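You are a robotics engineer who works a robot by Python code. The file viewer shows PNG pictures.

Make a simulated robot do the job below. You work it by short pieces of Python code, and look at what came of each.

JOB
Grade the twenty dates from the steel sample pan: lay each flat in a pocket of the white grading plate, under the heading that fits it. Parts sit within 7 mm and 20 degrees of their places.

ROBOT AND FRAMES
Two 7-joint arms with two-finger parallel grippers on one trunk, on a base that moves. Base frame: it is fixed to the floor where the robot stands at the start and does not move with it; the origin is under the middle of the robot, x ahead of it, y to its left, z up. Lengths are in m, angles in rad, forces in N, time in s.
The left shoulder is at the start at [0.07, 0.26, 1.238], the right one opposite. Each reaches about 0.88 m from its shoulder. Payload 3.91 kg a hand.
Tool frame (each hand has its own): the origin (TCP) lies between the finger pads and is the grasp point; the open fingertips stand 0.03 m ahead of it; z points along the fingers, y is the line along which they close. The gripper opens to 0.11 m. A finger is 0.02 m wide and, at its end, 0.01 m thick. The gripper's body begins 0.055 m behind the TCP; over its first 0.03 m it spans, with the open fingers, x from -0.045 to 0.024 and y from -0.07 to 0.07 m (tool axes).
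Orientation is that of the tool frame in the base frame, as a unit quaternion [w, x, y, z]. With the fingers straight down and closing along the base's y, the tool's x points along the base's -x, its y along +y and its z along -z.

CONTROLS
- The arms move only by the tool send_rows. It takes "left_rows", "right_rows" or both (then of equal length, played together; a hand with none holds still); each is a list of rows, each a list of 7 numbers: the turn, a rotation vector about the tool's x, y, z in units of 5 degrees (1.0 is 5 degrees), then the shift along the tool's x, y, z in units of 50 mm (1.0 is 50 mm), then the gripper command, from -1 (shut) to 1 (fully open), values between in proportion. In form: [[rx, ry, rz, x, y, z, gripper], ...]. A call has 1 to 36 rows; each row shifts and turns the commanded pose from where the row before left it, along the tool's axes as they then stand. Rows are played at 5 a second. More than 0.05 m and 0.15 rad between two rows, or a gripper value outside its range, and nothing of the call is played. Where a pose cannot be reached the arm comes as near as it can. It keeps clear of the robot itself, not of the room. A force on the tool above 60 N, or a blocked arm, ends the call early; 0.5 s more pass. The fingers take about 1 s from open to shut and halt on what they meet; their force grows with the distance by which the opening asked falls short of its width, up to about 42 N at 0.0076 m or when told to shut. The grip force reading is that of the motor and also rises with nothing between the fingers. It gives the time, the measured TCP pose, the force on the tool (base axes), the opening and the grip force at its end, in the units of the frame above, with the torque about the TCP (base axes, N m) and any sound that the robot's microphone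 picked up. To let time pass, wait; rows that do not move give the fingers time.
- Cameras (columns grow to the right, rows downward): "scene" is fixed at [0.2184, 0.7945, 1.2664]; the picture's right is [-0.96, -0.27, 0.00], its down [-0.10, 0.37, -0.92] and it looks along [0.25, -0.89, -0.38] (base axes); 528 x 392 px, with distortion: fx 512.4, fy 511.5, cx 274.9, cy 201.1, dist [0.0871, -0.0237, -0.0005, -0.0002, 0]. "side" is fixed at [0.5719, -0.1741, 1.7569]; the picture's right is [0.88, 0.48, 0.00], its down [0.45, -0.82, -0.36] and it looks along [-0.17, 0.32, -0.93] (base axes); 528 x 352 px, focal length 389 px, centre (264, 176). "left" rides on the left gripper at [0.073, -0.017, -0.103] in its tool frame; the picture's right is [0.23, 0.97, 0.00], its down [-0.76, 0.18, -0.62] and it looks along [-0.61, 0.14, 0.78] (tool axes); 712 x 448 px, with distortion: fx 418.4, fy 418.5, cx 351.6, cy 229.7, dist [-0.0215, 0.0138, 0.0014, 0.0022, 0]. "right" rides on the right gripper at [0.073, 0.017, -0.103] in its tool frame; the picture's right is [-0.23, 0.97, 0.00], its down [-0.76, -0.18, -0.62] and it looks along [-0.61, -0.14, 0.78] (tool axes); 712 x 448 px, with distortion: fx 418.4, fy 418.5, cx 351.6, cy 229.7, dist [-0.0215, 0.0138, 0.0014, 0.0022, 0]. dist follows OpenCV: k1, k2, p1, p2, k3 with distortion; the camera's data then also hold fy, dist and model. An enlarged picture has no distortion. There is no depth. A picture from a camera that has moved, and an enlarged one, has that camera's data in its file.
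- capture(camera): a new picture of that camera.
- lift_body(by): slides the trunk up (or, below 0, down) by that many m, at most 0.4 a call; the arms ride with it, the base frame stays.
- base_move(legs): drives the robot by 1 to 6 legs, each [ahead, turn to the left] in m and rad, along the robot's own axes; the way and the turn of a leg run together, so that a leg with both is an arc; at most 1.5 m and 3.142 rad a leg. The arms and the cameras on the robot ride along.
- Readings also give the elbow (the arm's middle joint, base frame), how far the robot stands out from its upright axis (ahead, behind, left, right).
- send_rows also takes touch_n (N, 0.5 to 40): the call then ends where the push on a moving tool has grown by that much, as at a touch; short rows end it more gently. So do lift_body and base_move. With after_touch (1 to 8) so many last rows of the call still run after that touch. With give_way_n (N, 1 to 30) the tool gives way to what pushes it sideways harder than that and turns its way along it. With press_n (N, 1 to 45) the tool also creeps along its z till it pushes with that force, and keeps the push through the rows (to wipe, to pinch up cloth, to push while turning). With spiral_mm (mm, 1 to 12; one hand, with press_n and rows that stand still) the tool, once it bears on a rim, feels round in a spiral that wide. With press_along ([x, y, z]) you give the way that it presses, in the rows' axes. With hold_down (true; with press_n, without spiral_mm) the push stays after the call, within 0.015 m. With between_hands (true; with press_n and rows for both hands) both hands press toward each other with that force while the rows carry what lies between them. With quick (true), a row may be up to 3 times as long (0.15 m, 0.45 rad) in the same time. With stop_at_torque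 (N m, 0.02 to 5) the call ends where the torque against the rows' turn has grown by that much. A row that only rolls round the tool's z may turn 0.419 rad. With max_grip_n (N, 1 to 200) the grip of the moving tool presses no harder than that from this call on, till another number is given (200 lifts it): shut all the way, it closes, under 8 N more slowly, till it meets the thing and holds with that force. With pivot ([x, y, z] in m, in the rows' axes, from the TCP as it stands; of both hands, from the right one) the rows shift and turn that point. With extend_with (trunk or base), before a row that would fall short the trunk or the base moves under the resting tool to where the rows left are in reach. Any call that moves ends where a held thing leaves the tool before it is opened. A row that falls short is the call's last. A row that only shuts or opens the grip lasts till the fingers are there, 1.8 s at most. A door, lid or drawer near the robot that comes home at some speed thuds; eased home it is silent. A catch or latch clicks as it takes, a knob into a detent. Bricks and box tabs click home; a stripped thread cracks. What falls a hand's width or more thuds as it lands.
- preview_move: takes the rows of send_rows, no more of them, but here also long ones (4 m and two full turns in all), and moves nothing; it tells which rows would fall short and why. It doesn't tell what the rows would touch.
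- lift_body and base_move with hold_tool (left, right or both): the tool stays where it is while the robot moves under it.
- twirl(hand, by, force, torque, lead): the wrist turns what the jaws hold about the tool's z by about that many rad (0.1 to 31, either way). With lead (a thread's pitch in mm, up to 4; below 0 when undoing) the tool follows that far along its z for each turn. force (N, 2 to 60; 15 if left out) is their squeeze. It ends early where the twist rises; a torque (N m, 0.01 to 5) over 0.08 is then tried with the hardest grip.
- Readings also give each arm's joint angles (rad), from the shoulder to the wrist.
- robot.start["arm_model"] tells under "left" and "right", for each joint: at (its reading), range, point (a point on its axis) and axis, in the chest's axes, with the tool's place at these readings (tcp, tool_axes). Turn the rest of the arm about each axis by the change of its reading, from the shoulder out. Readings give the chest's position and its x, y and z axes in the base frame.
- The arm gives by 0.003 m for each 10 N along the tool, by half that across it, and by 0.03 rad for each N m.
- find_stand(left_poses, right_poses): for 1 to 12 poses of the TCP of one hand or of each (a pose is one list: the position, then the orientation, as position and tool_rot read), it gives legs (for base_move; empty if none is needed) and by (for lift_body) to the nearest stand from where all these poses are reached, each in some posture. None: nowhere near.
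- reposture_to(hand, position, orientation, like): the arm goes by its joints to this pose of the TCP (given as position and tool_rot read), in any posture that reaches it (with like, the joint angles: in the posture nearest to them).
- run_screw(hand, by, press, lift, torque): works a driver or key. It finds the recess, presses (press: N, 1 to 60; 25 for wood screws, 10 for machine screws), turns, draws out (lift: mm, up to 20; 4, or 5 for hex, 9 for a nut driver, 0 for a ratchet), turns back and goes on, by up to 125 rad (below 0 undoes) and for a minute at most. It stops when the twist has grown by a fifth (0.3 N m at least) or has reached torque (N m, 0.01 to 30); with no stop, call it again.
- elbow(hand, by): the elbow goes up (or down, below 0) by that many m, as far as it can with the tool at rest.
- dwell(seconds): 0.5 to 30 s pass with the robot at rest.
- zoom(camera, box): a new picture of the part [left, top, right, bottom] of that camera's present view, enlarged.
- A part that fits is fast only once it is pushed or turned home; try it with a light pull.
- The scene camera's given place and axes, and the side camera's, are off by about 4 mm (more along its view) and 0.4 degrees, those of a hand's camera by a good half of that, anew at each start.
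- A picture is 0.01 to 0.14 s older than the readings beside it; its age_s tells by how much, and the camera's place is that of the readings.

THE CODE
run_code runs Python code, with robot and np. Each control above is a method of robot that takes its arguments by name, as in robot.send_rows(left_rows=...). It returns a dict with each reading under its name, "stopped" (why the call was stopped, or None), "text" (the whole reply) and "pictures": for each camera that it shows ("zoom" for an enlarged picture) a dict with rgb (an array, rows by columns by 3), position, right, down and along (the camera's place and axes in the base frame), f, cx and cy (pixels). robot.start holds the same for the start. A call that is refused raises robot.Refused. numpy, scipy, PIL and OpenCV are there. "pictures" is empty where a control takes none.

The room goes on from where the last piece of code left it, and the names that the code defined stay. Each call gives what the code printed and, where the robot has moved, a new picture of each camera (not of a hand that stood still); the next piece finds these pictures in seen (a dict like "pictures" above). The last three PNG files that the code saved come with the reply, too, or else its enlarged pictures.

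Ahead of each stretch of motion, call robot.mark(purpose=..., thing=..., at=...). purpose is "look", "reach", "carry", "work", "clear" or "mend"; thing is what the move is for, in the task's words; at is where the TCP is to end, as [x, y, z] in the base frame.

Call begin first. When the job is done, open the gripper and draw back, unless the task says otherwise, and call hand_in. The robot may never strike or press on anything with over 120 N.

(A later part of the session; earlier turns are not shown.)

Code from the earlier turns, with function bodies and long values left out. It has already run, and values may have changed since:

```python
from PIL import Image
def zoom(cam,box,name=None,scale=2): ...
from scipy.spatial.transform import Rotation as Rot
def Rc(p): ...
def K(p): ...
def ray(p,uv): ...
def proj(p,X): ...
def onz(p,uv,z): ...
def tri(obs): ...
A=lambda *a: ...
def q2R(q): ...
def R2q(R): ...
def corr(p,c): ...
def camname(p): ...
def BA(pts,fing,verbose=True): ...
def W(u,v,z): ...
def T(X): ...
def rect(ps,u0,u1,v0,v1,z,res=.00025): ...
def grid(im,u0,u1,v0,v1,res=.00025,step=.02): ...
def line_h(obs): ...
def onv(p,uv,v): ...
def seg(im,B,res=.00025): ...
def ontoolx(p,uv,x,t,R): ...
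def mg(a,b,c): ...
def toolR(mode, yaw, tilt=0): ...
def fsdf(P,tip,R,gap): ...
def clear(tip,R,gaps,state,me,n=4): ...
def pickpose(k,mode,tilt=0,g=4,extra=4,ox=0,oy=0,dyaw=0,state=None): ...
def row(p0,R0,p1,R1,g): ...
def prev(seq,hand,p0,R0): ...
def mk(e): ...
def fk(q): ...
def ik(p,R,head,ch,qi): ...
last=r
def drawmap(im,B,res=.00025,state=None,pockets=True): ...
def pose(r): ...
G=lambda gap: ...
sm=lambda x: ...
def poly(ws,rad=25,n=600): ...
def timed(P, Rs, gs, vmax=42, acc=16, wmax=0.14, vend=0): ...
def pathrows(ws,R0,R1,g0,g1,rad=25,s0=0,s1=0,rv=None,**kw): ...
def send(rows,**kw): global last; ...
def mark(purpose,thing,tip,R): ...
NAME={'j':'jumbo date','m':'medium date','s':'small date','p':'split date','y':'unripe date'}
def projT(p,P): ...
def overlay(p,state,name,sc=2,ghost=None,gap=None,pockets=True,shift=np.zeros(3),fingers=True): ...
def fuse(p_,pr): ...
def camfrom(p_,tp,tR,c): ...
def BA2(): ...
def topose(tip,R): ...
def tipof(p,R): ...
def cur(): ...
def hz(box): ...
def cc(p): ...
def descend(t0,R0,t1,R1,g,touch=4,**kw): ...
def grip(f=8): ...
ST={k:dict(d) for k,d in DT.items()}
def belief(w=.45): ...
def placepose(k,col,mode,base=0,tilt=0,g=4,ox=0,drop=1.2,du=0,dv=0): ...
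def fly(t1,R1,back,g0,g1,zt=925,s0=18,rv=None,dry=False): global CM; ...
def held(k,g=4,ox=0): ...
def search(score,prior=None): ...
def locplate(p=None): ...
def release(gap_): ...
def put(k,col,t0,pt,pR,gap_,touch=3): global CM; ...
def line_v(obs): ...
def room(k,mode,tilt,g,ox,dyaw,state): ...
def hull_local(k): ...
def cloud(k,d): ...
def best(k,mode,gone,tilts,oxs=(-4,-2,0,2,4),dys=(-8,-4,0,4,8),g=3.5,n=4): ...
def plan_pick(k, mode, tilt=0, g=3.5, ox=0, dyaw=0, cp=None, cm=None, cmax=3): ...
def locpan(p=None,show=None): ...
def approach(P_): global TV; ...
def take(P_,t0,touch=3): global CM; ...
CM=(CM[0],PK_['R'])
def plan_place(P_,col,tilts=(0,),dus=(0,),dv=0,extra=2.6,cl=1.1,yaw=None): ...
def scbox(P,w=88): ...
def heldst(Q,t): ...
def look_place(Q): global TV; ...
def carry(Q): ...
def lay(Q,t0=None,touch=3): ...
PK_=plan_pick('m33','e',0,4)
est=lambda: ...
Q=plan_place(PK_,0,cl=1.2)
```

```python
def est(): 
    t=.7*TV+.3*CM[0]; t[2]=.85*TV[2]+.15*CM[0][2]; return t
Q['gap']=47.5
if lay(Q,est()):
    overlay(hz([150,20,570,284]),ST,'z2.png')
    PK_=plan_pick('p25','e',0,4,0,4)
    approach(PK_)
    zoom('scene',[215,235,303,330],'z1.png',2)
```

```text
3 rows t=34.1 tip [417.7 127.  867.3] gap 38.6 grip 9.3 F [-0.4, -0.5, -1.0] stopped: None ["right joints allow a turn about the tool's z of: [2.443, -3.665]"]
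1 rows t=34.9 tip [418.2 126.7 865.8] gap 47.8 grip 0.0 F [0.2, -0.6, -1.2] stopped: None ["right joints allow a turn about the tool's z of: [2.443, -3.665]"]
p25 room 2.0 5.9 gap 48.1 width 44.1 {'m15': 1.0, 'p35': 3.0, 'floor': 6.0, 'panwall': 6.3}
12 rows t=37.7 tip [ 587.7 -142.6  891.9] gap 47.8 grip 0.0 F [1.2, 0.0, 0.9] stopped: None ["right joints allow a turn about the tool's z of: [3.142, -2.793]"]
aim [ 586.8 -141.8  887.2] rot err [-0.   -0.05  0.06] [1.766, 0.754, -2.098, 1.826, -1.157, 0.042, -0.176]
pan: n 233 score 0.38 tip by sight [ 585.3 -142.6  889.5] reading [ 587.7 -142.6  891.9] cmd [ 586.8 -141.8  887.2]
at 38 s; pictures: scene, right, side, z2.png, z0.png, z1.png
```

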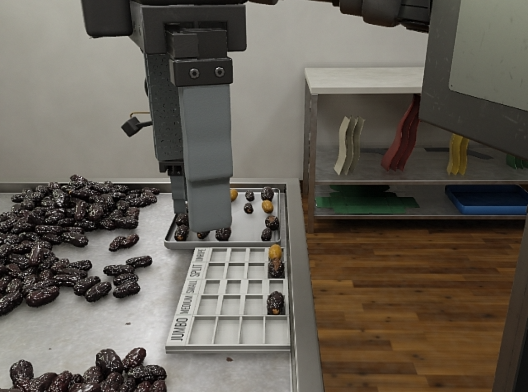

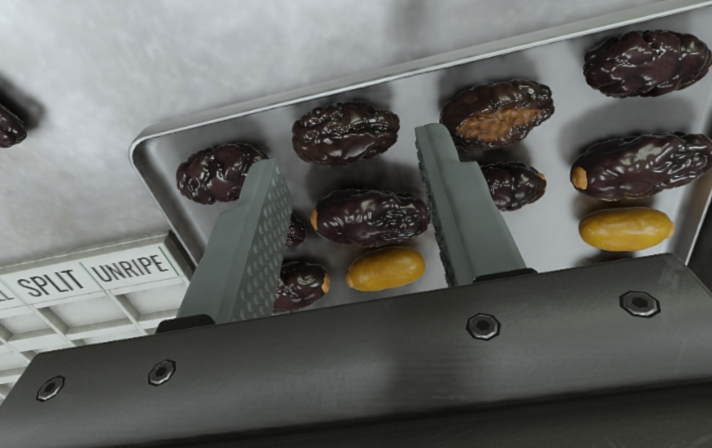

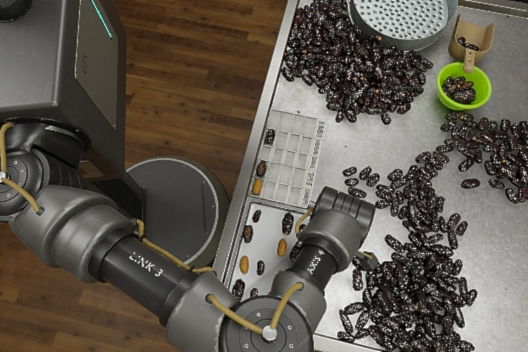

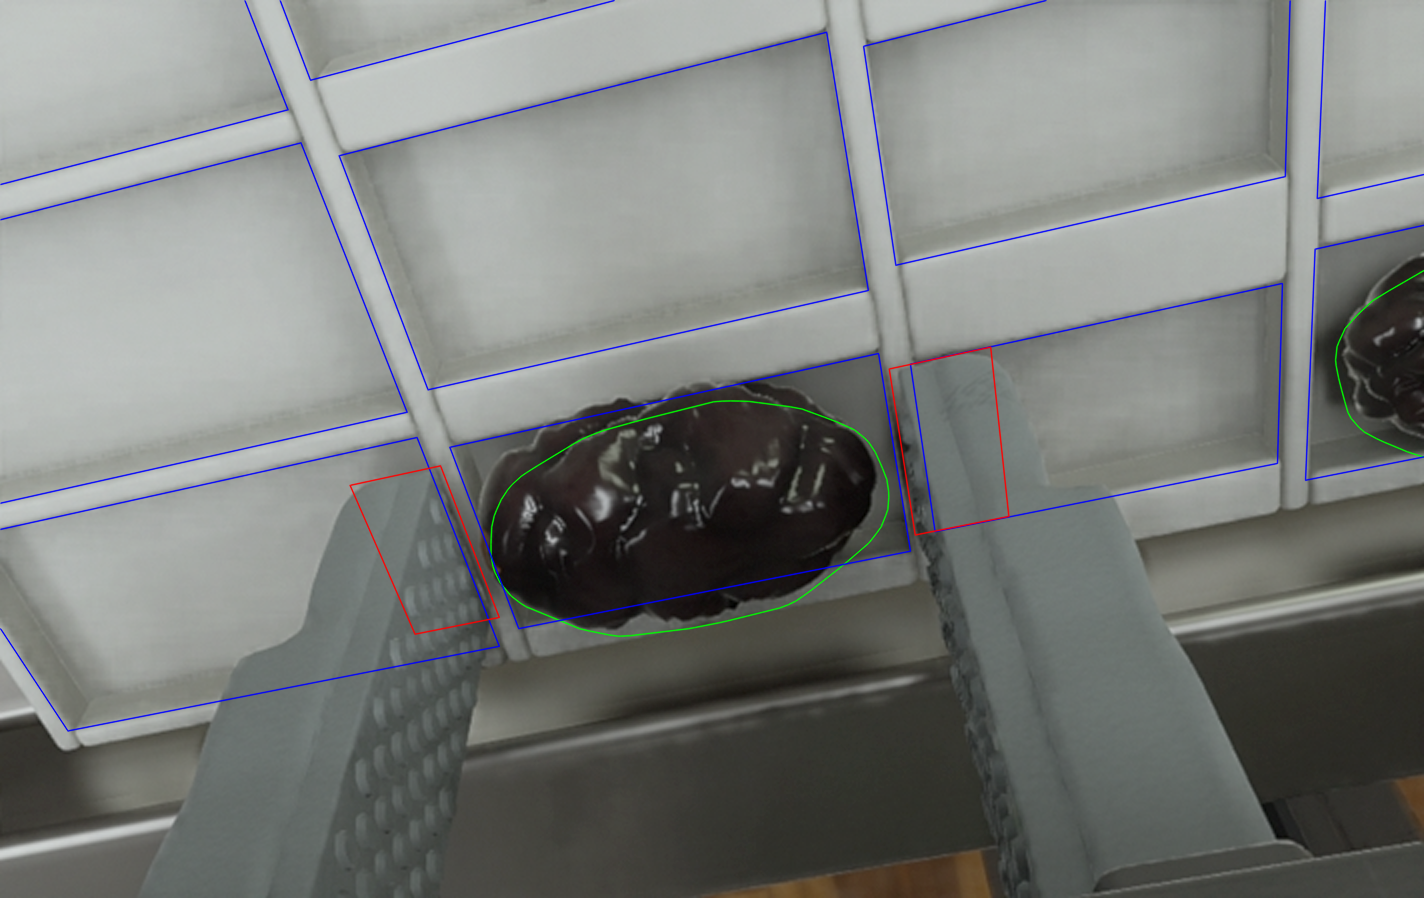

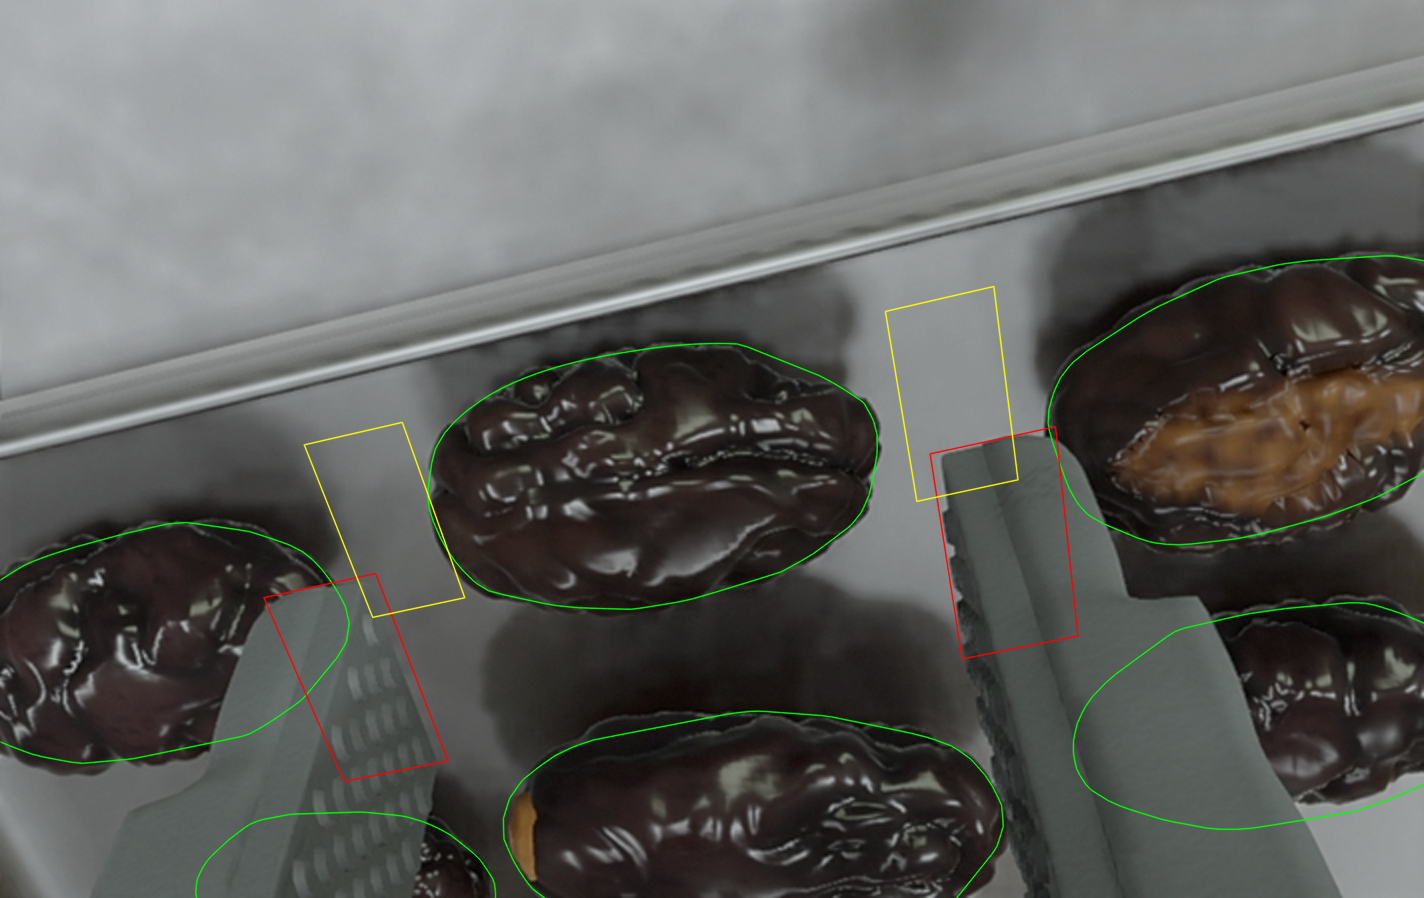

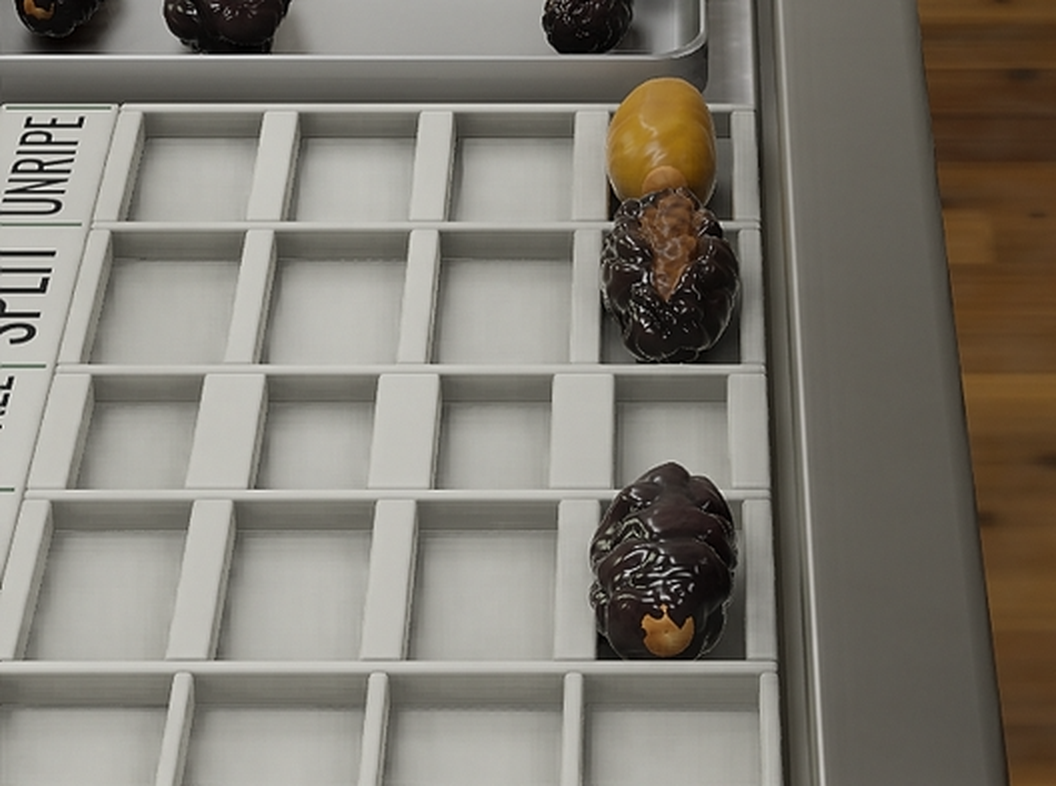

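```python
p_=hz([0,0,712,448]); ta=locplate(p_); CM=(CM[0]+[0,0,3.5],CM[1]); tb=locpan(p_)
def platez(): return [zoom('side',[x,y,x+88,y+59]) for x in (242,) for y in (102,130,158)]
pz=platez(); B2=(.39,.58,-.05,.23)
Image.fromarray(grid(drawmap(rect(pz,*B2,.868),B2,state={k:d for k,d in ST.items() if d['v']>-50},pockets=False),*B2)).save('z0.png')
overlay(zoom('scene',[225,255,313,321]),{k:d for k,d in ST.items() if d['v']>-50},'z1.png')
overlay(zoom('scene',[140,180,228,246]),ST,'z2.png')
```

```text
plate: n 81 score 0.57 tip by sight [ 586.1 -142.2  890.1] reading [ 587.7 -142.6  891.9] cmd [ 586.8 -141.8  887.2]
pan: n 233 score 0.37 tip by sight [ 585.8 -142.8  890.8] reading [ 587.7 -142.6  891.9] cmd [ 586.8 -141.8  890.7]
at 38 s; pictures: z0.png, z1.png, z2.png
```

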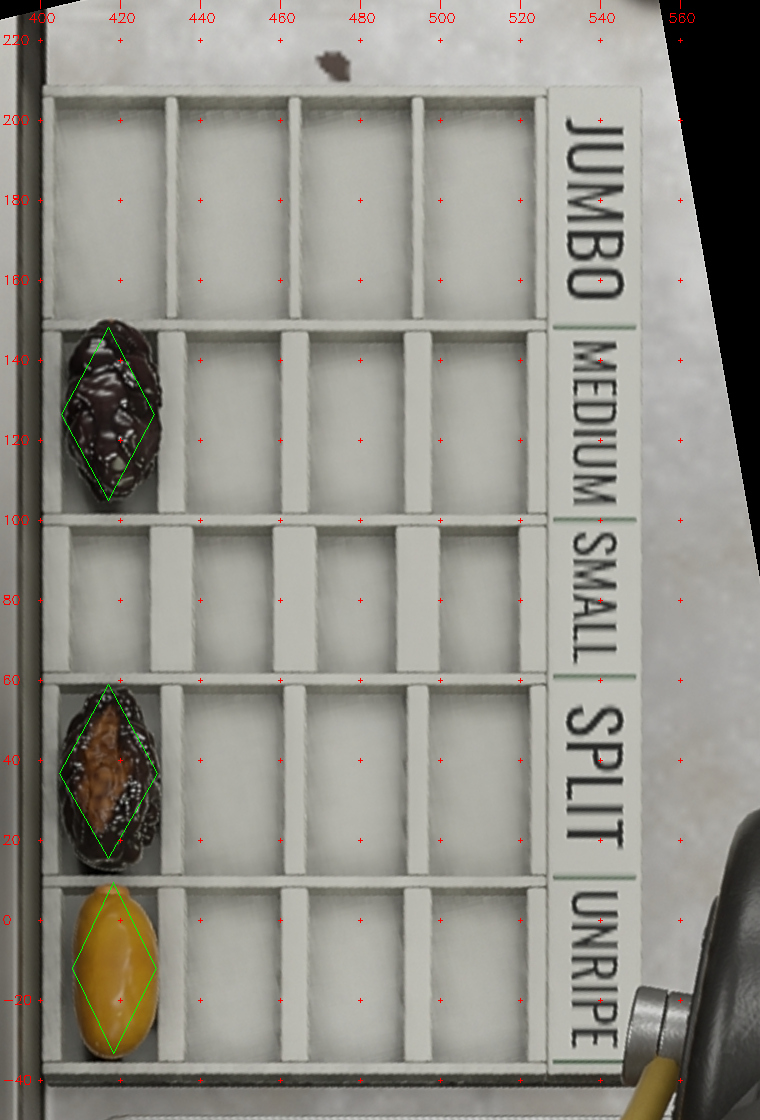

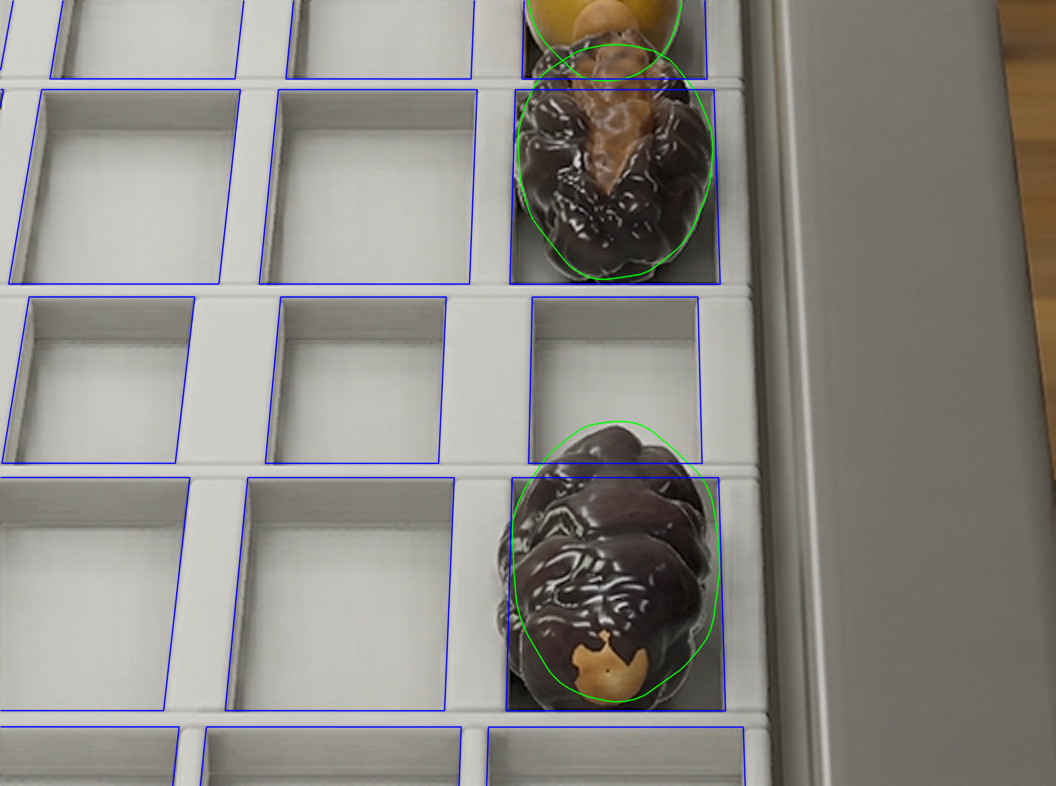

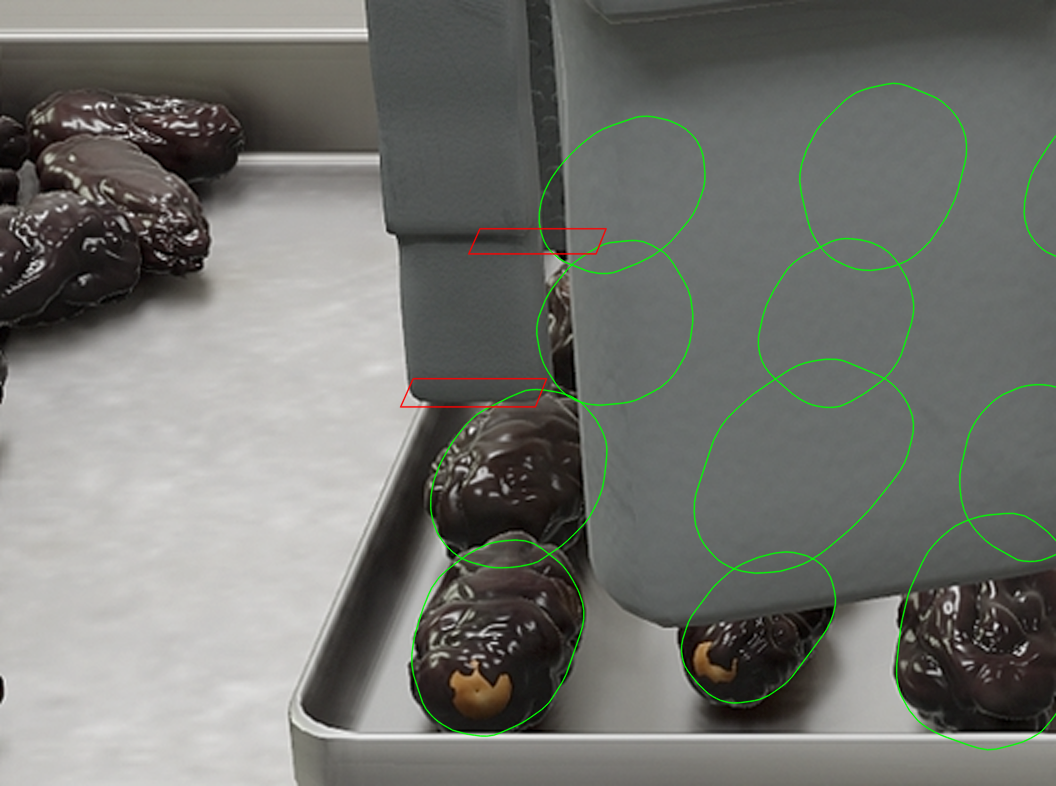

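```python
ST['m33'].update(u=418,v=127.8)
if take(PK_,A(586.3,-142.4,890.6)):
    ST.pop('p25'); t0,R0=belief()
    ti=A(462,10,955); Ri=Rot.from_euler('x',52,degrees=True).as_matrix()@toolR('e',184)
    rows=pathrows([t0,t0+[0,0,85],ti],R0,Ri,-1,-1,rad=[(60,80)],s0=30)
    pv=robot.preview_move(right_rows=rows)['text']; print(pv,Ri[:,2])
    if 'every row' in pv:
        mark('look','underside of the date',ti,Ri); send(rows); CM=(ti,Ri)
        z=zoom('scene',scbox(ti,60)); Image.fromarray((255*(z['rgb']/255.)**.7).astype(np.uint8)).resize((1056,786),Image.LANCZOS).save('z1.png')
```

```text
6 rows t=39.4 tip [ 586.8 -141.   861.1] gap 47.8 grip 0.0 F [-0.3, -0.6, 0.1] stopped: None ["right joints allow a turn about the tool's z of: [3.142, -2.793]"]
1 rows t=40.8 tip [ 587.1 -140.9  860.8] gap 40.9 grip 6.9 F [-0.3, 0.1, 0.5] stopped: None ["right joints allow a turn about the tool's z of: [3.142, -2.793]"]
every row is in reach [ 0.      0.788  -0.6157]
10 rows t=43.3 tip [460.9  10.3 954.9] gap 40.9 grip 6.6 F [-0.5, -0.5, -0.6] stopped: None ["right joints allow a turn about the tool's z of: [3.316, -2.618]"]
at 43 s; pictures: scene, right, side, z0.png, z1.png
```

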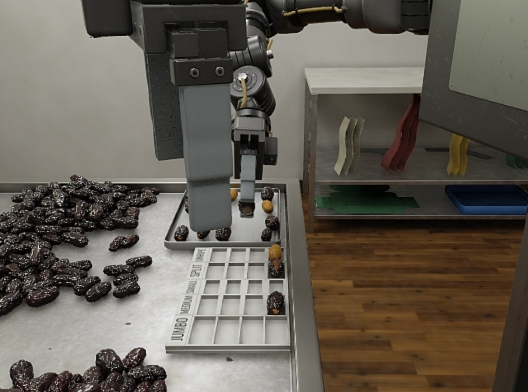

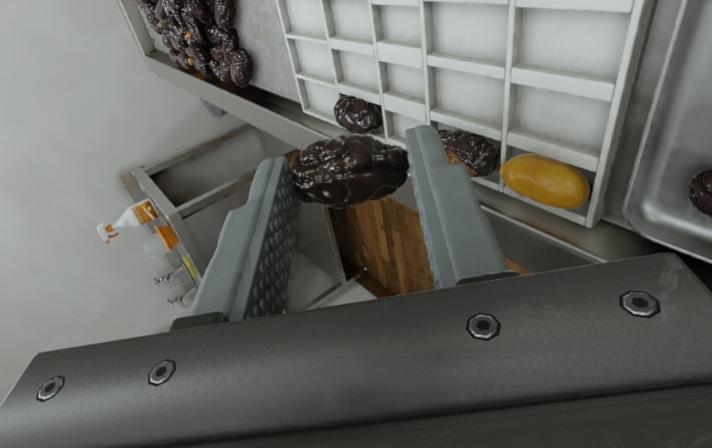

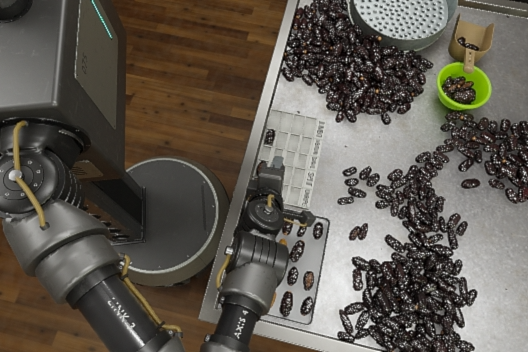

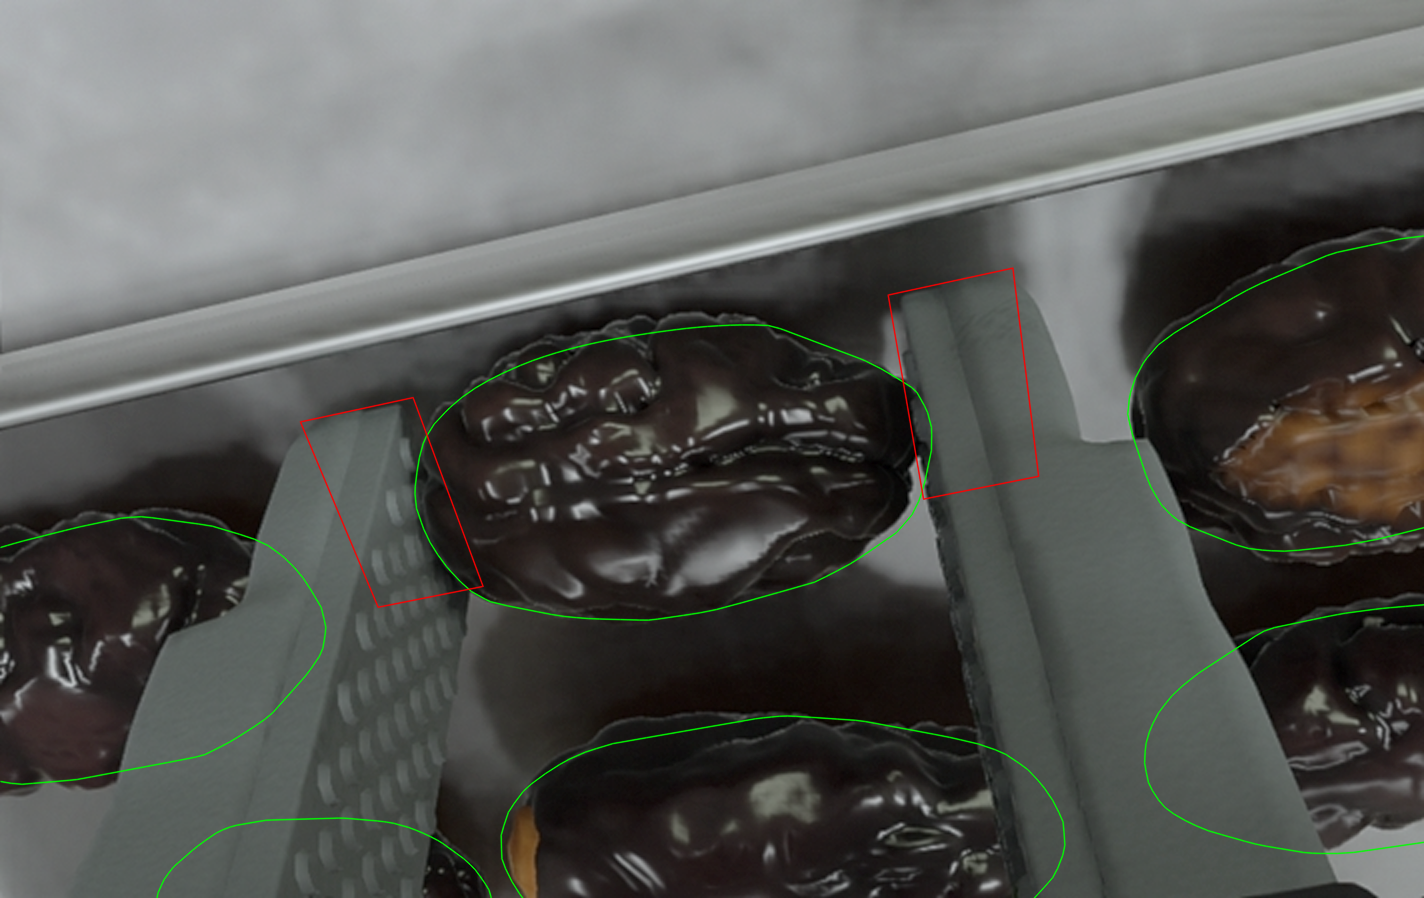

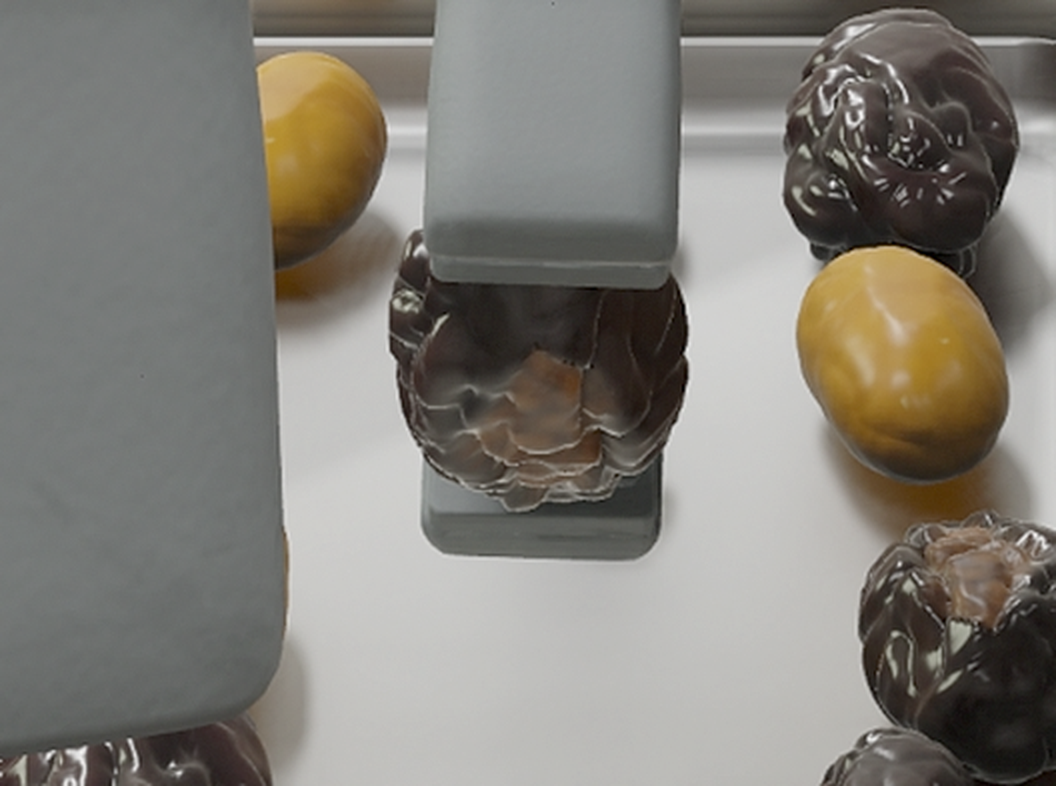

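```python
Q=plan_place(PK_,1,cl=1.2,yaw=3)
t0,R0=belief(); hov=Q['tip']+[0,0,14]
rows=pathrows([t0,hov+[0,0,40],hov],R0,Q['R'],-1,-1,rad=[(40,25)],s1=22)
mark('carry',NAME['p'],Q['tip'],Q['R']); send(rows); CM=(hov,Q['R']); look_place(Q)
```

```text
place p25 1 above floor 1.4 tilt 0 du 0 {'plate': 1.2, 'p22': 12.6, 'y12': 12.6, 'rim': 37.3}
10 rows t=45.7 tip [448.8  37.3 878.6] gap 41.0 grip 7.1 F [0.0, 0.7, -0.1] stopped: None ["right joints allow a turn about the tool's z of: [2.618, -3.491]"]
plate: n 462 score 0.75 tip by sight [448.5  37.8 877. ] reading [448.8  37.3 878.6] cmd [448.   36.5 879. ]
at 46 s; pictures: scene, right, side, z0.png
```

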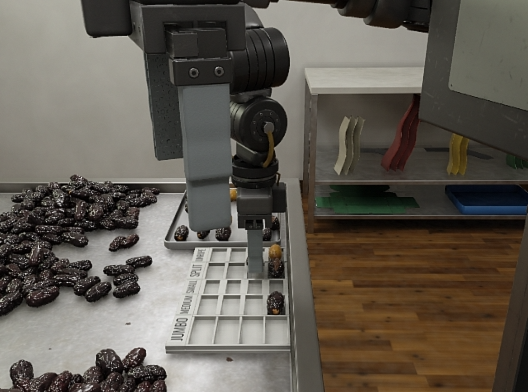

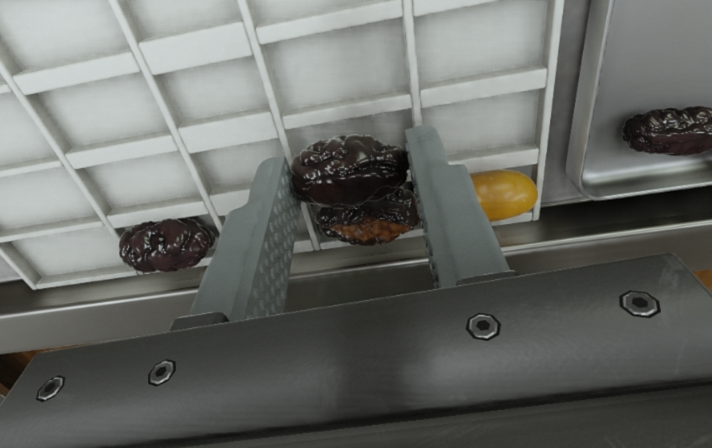

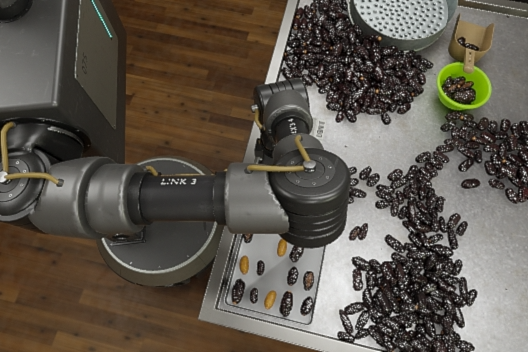

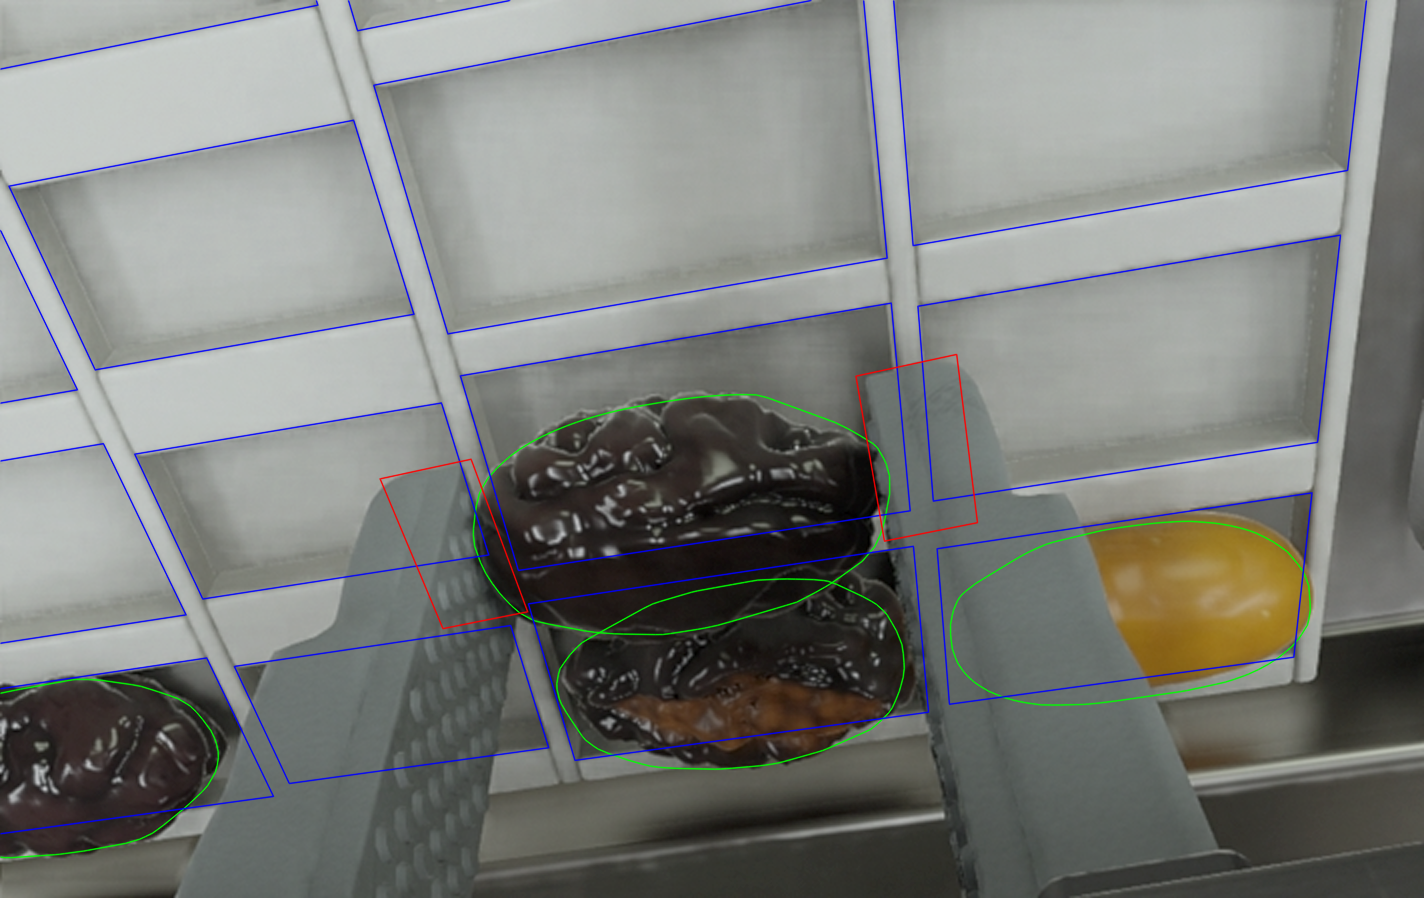

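```python
def approach(P_):
    global TV,CM
    mark('reach',NAME[P_['k'][0]],P_['tip'],P_['R'])
    r=fly(P_['tip'],P_['R'],26,G(last['right_finger_gap']*1e3),G(P_['gap']),zt=918,s0=20)
    if r is None: return
    CM[0][2]=.3*CM[0][2]+.7*(cur()[0][2]-.5)
    TV=locpan(); sh=cur()[0]-TV
    overlay(hz([190,20,530,234]),ST,'z0.png',ghost=(P_['tip']+sh,P_['R']),shift=sh)
    zoom('scene',[165,235,305,360],'z1.png',2)
Q['gap']=48
if lay(Q,est()):
    PK_=plan_pick('m15','e',0,4.5,0,0,cp=.6)
    approach(PK_); _=locplate()
```

```text
3 rows t=46.8 tip [448.3  36.4 865.7] gap 41.0 grip 6.4 F [0.1, 0.4, -0.7] stopped: None ["right joints allow a turn about the tool's z of: [2.618, -3.491]"]
1 rows t=47.3 tip [448.4  36.7 866.1] gap 48.3 grip 0.0 F [0.1, -0.2, -0.7] stopped: None ["right joints allow a turn about the tool's z of: [2.618, -3.491]"]
m15 room 1.8 67.1 gap 47.0 width 43.4 {'panwall': 1.2, 'floor': 6.0, 'j24': 13.8, 's14': 20.8}
9 rows t=49.6 tip [580.9 -88.7 886.9] gap 48.3 grip 0.0 F [-0.8, 0.1, 0.0] stopped: None ["right joints allow a turn about the tool's z of: [3.142, -2.967]"]
aim [581.4 -86.  887.2] rot err [-0.15 -0.09 -0.17] [1.792, 0.59, -2.182, 1.798, -1.059, 0.077, -0.044]
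pan: n 159 score 0.36 tip by sight [579.8 -88.  886.4] reading [580.9 -88.7 886.9] cmd [581.4 -86.  886.6]
plate: n 90 score 0.61 tip by sight [580.  -87.3 886.3] reading [580.9 -88.7 886.9] cmd [581.4 -86.  886.6]
at 50 s; pictures: scene, right, side, z0.png, z1.png
```

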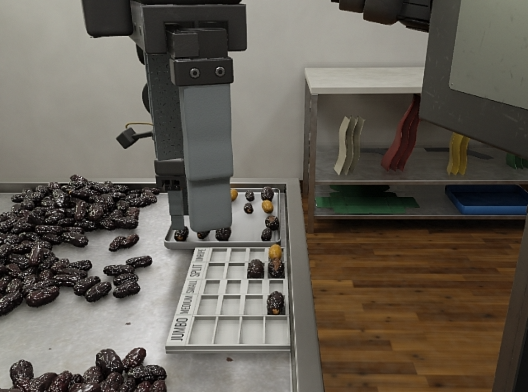

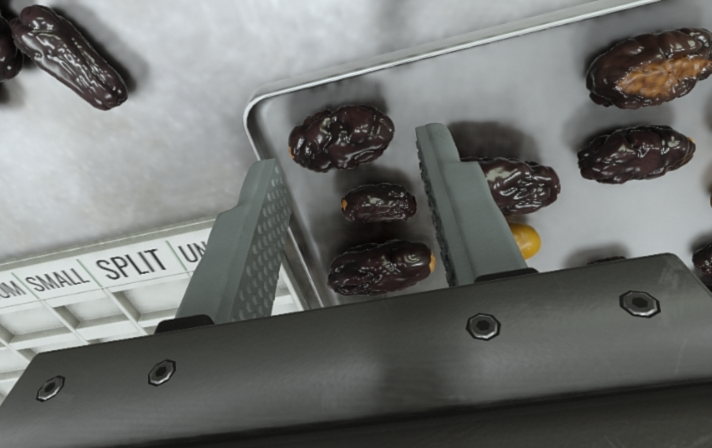

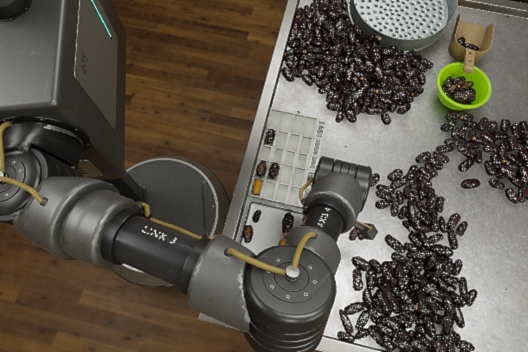

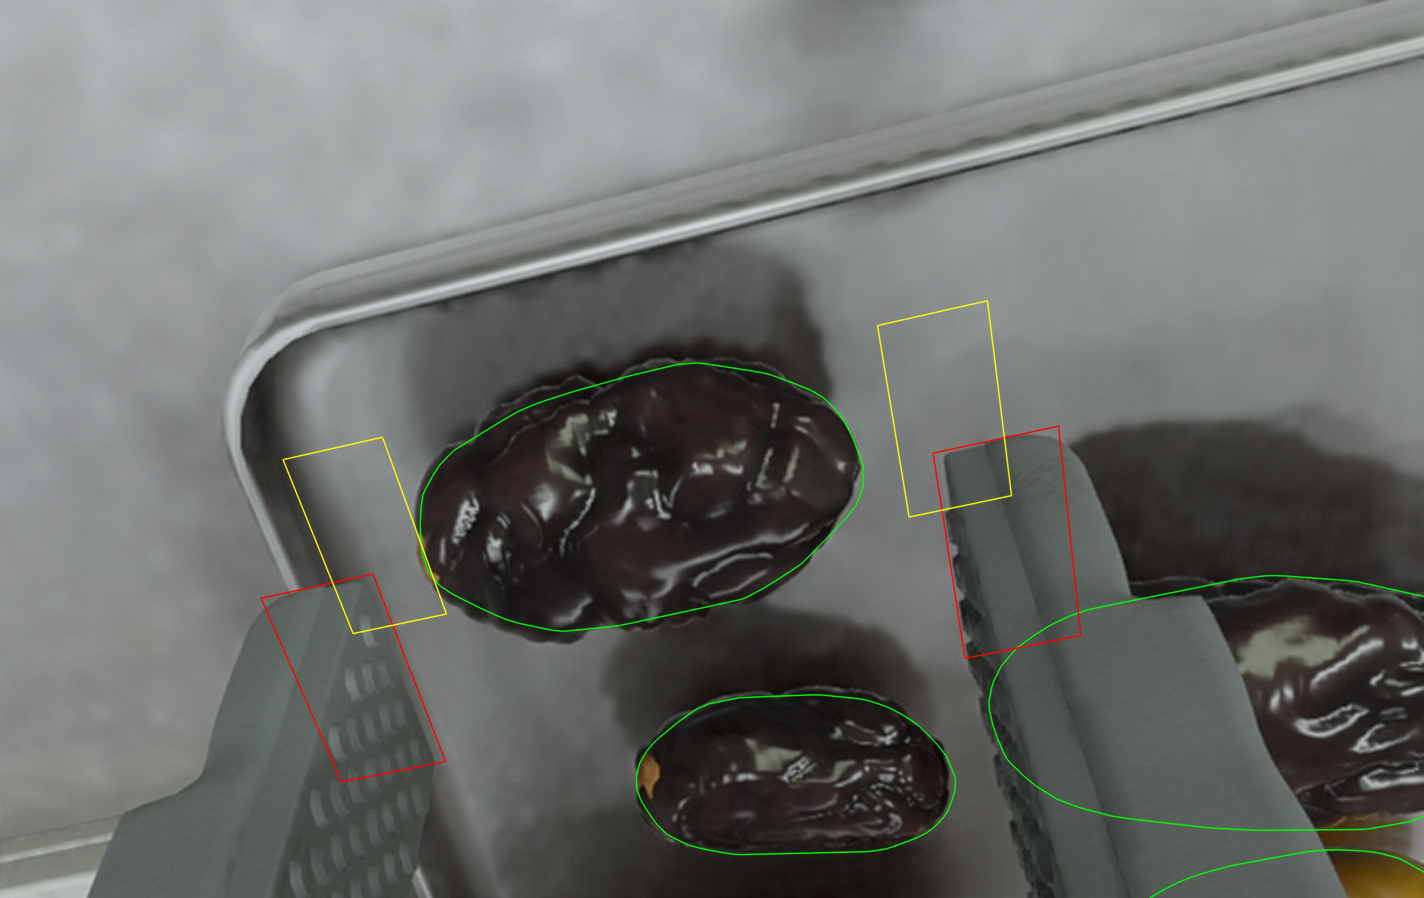

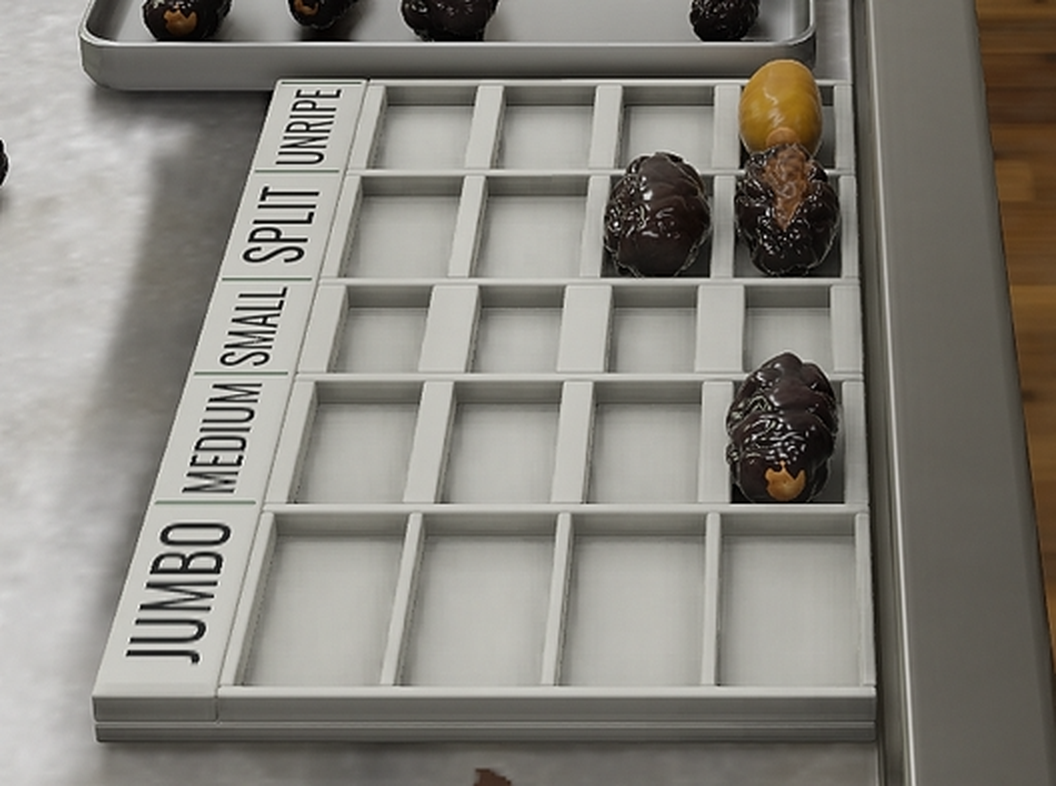

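```python
def take(P_,t0,touch=3):
    global CM
    mark('reach',NAME[P_['k'][0]],P_['tip'],P_['R'])
    r=descend(t0,CM[1],P_['tip'],P_['R'],G(P_['gap']),touch); CM=(P_['tip'].copy(),P_['R'])
    if r['stopped']:
        CM=(cur()[0],P_['R'])
        if (P_['tip']-CM[0])@P_['R'][:,2]>1.5:
            overlay(hz([190,60,530,274]),ST,'z2.png'); return False
    r=grip(8); overlay(hz([190,60,530,274]),ST,'z2.png',sc=1)
    return abs(r['right_finger_gap']*1e3-P_['w']+2.3)<3.2
PK_['tip'][1]-=.5
Q=plan_place(PK_,1,cl=1.1); Q['gap']=47.5
if take(PK_,A(580.3,-87.7,886.4)): carry(Q)
```

```text
place m15 1 above floor 1.3 tilt 0 du 0 {'plate': 1.1, 'm33': 12.3, 'rim': 39.0}
6 rows t=51.4 tip [582.9 -85.4 868. ] gap 48.1 grip 0.1 F [0.6, 0.2, -1.0] stopped: stopped in row 6 (right hand): the force on the tool changed by as much as was asked; the commanded pose now lies on the row's line, as far along as the tool got ["right joints allow a turn about the tool's z of: [3.142, -2.967]", "stopped in row 6 (right hand): the force on the tool changed by as much as was asked; the commanded pose now lies on the row's line, as far along as the tool got"]
at 51 s; pictures: scene, right, side, z2.png
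```

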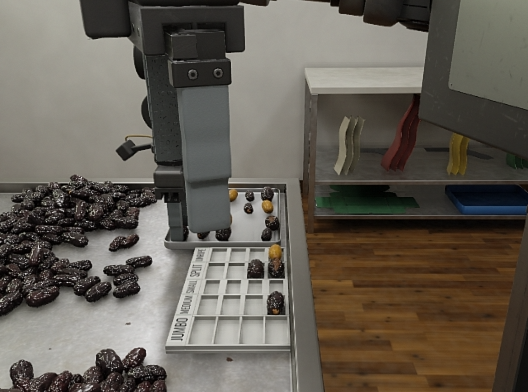

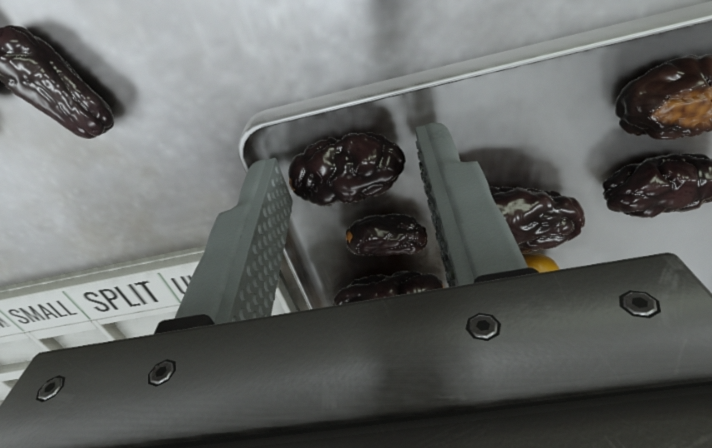

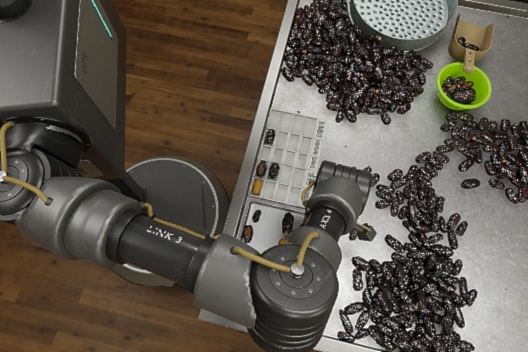

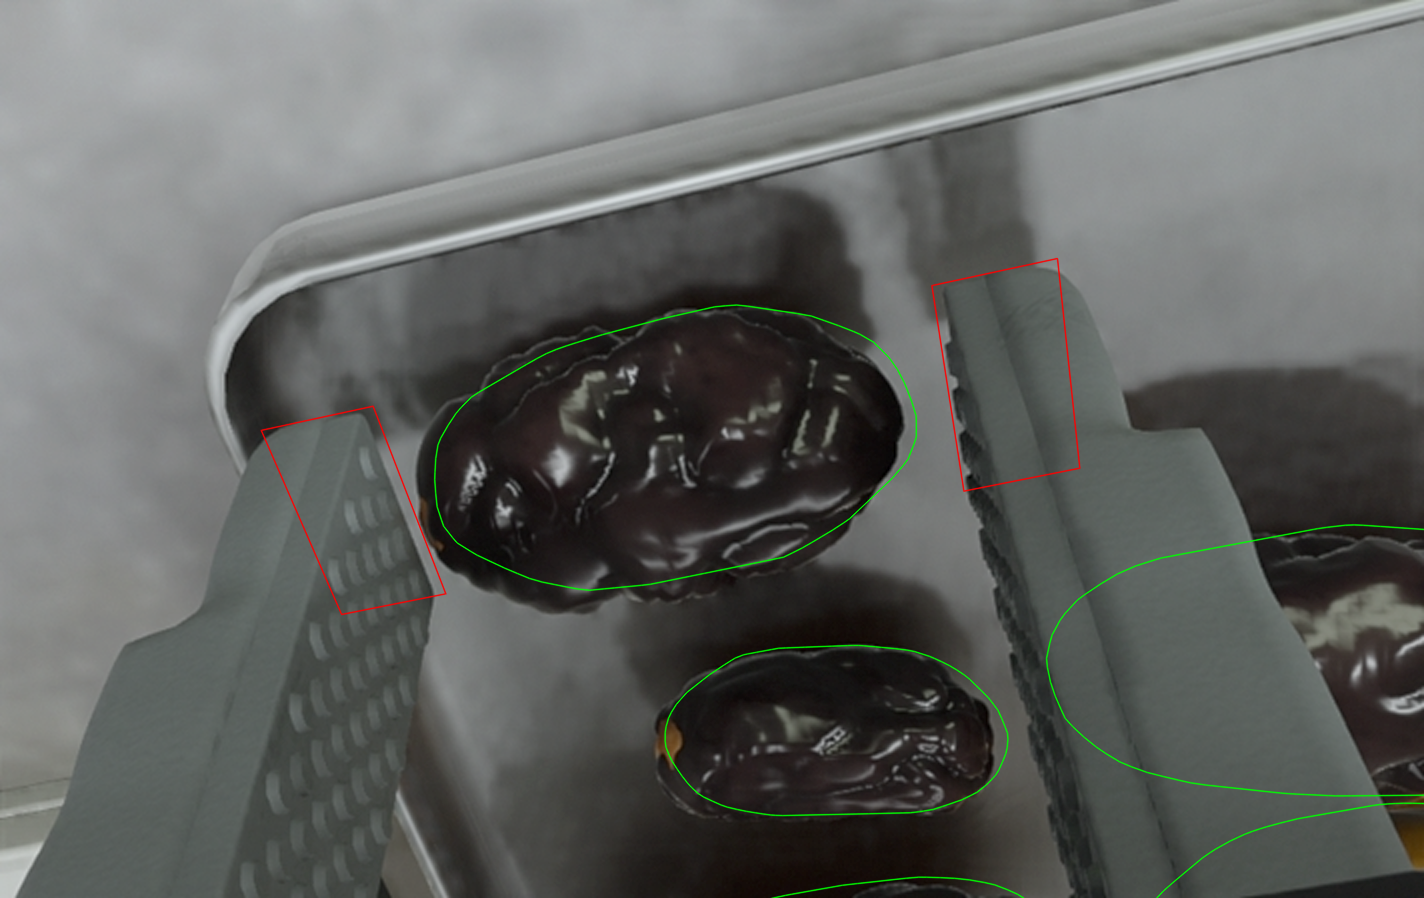

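```python
CM=(A(582.5,-86.6,867.7),CM[1]); p_=hz([0,0,712,448]); ta=locplate(p_); tb=locpan(p_); t0=(ta+tb)/2
PK_['tip'][1]=t0[1]-2.5
t1=A(PK_['tip'][0],PK_['tip'][1],t0[2]+.4); R_=PK_['R']; W_=[t0,t1,(t1+PK_['tip'])/2,PK_['tip']]
mark('mend',NAME['m'],PK_['tip'],R_)
r=send([row(*topose(a,R_),*topose(b,R_),G(PK_['gap'])) for a,b in zip(W_[:-1],W_[1:])],touch_n=3); CM=(PK_['tip'].copy(),R_)
if not r['stopped']:
    mark('reach',NAME['m'],PK_['tip'],R_); r=grip(8)
overlay(hz([190,60,530,274]),ST,'z2.png')
```

```text
plate: n 18 score 0.50 tip by sight [580.9 -83.3 864.5] reading [582.9 -85.4 868. ] cmd [582.5 -86.6 867.7]
pan: n 134 score 0.22 tip by sight [583.7 -86.7 867.4] reading [582.9 -85.4 868. ] cmd [582.5 -86.6 867.7]
3 rows t=52.4 tip [581.9 -87.7 862.9] gap 48.4 grip 0.1 F [0.1, -1.2, 0.2] stopped: None ["right joints allow a turn about the tool's z of: [3.142, -2.967]"]
1 rows t=54.2 tip [581.9 -87.5 862.7] gap 38.8 grip 8.8 F [0.5, 0.6, -0.5] stopped: None ["right joints allow a turn about the tool's z of: [3.142, -2.967]"]
at 54 s; pictures: scene, right, side, z2.png
```

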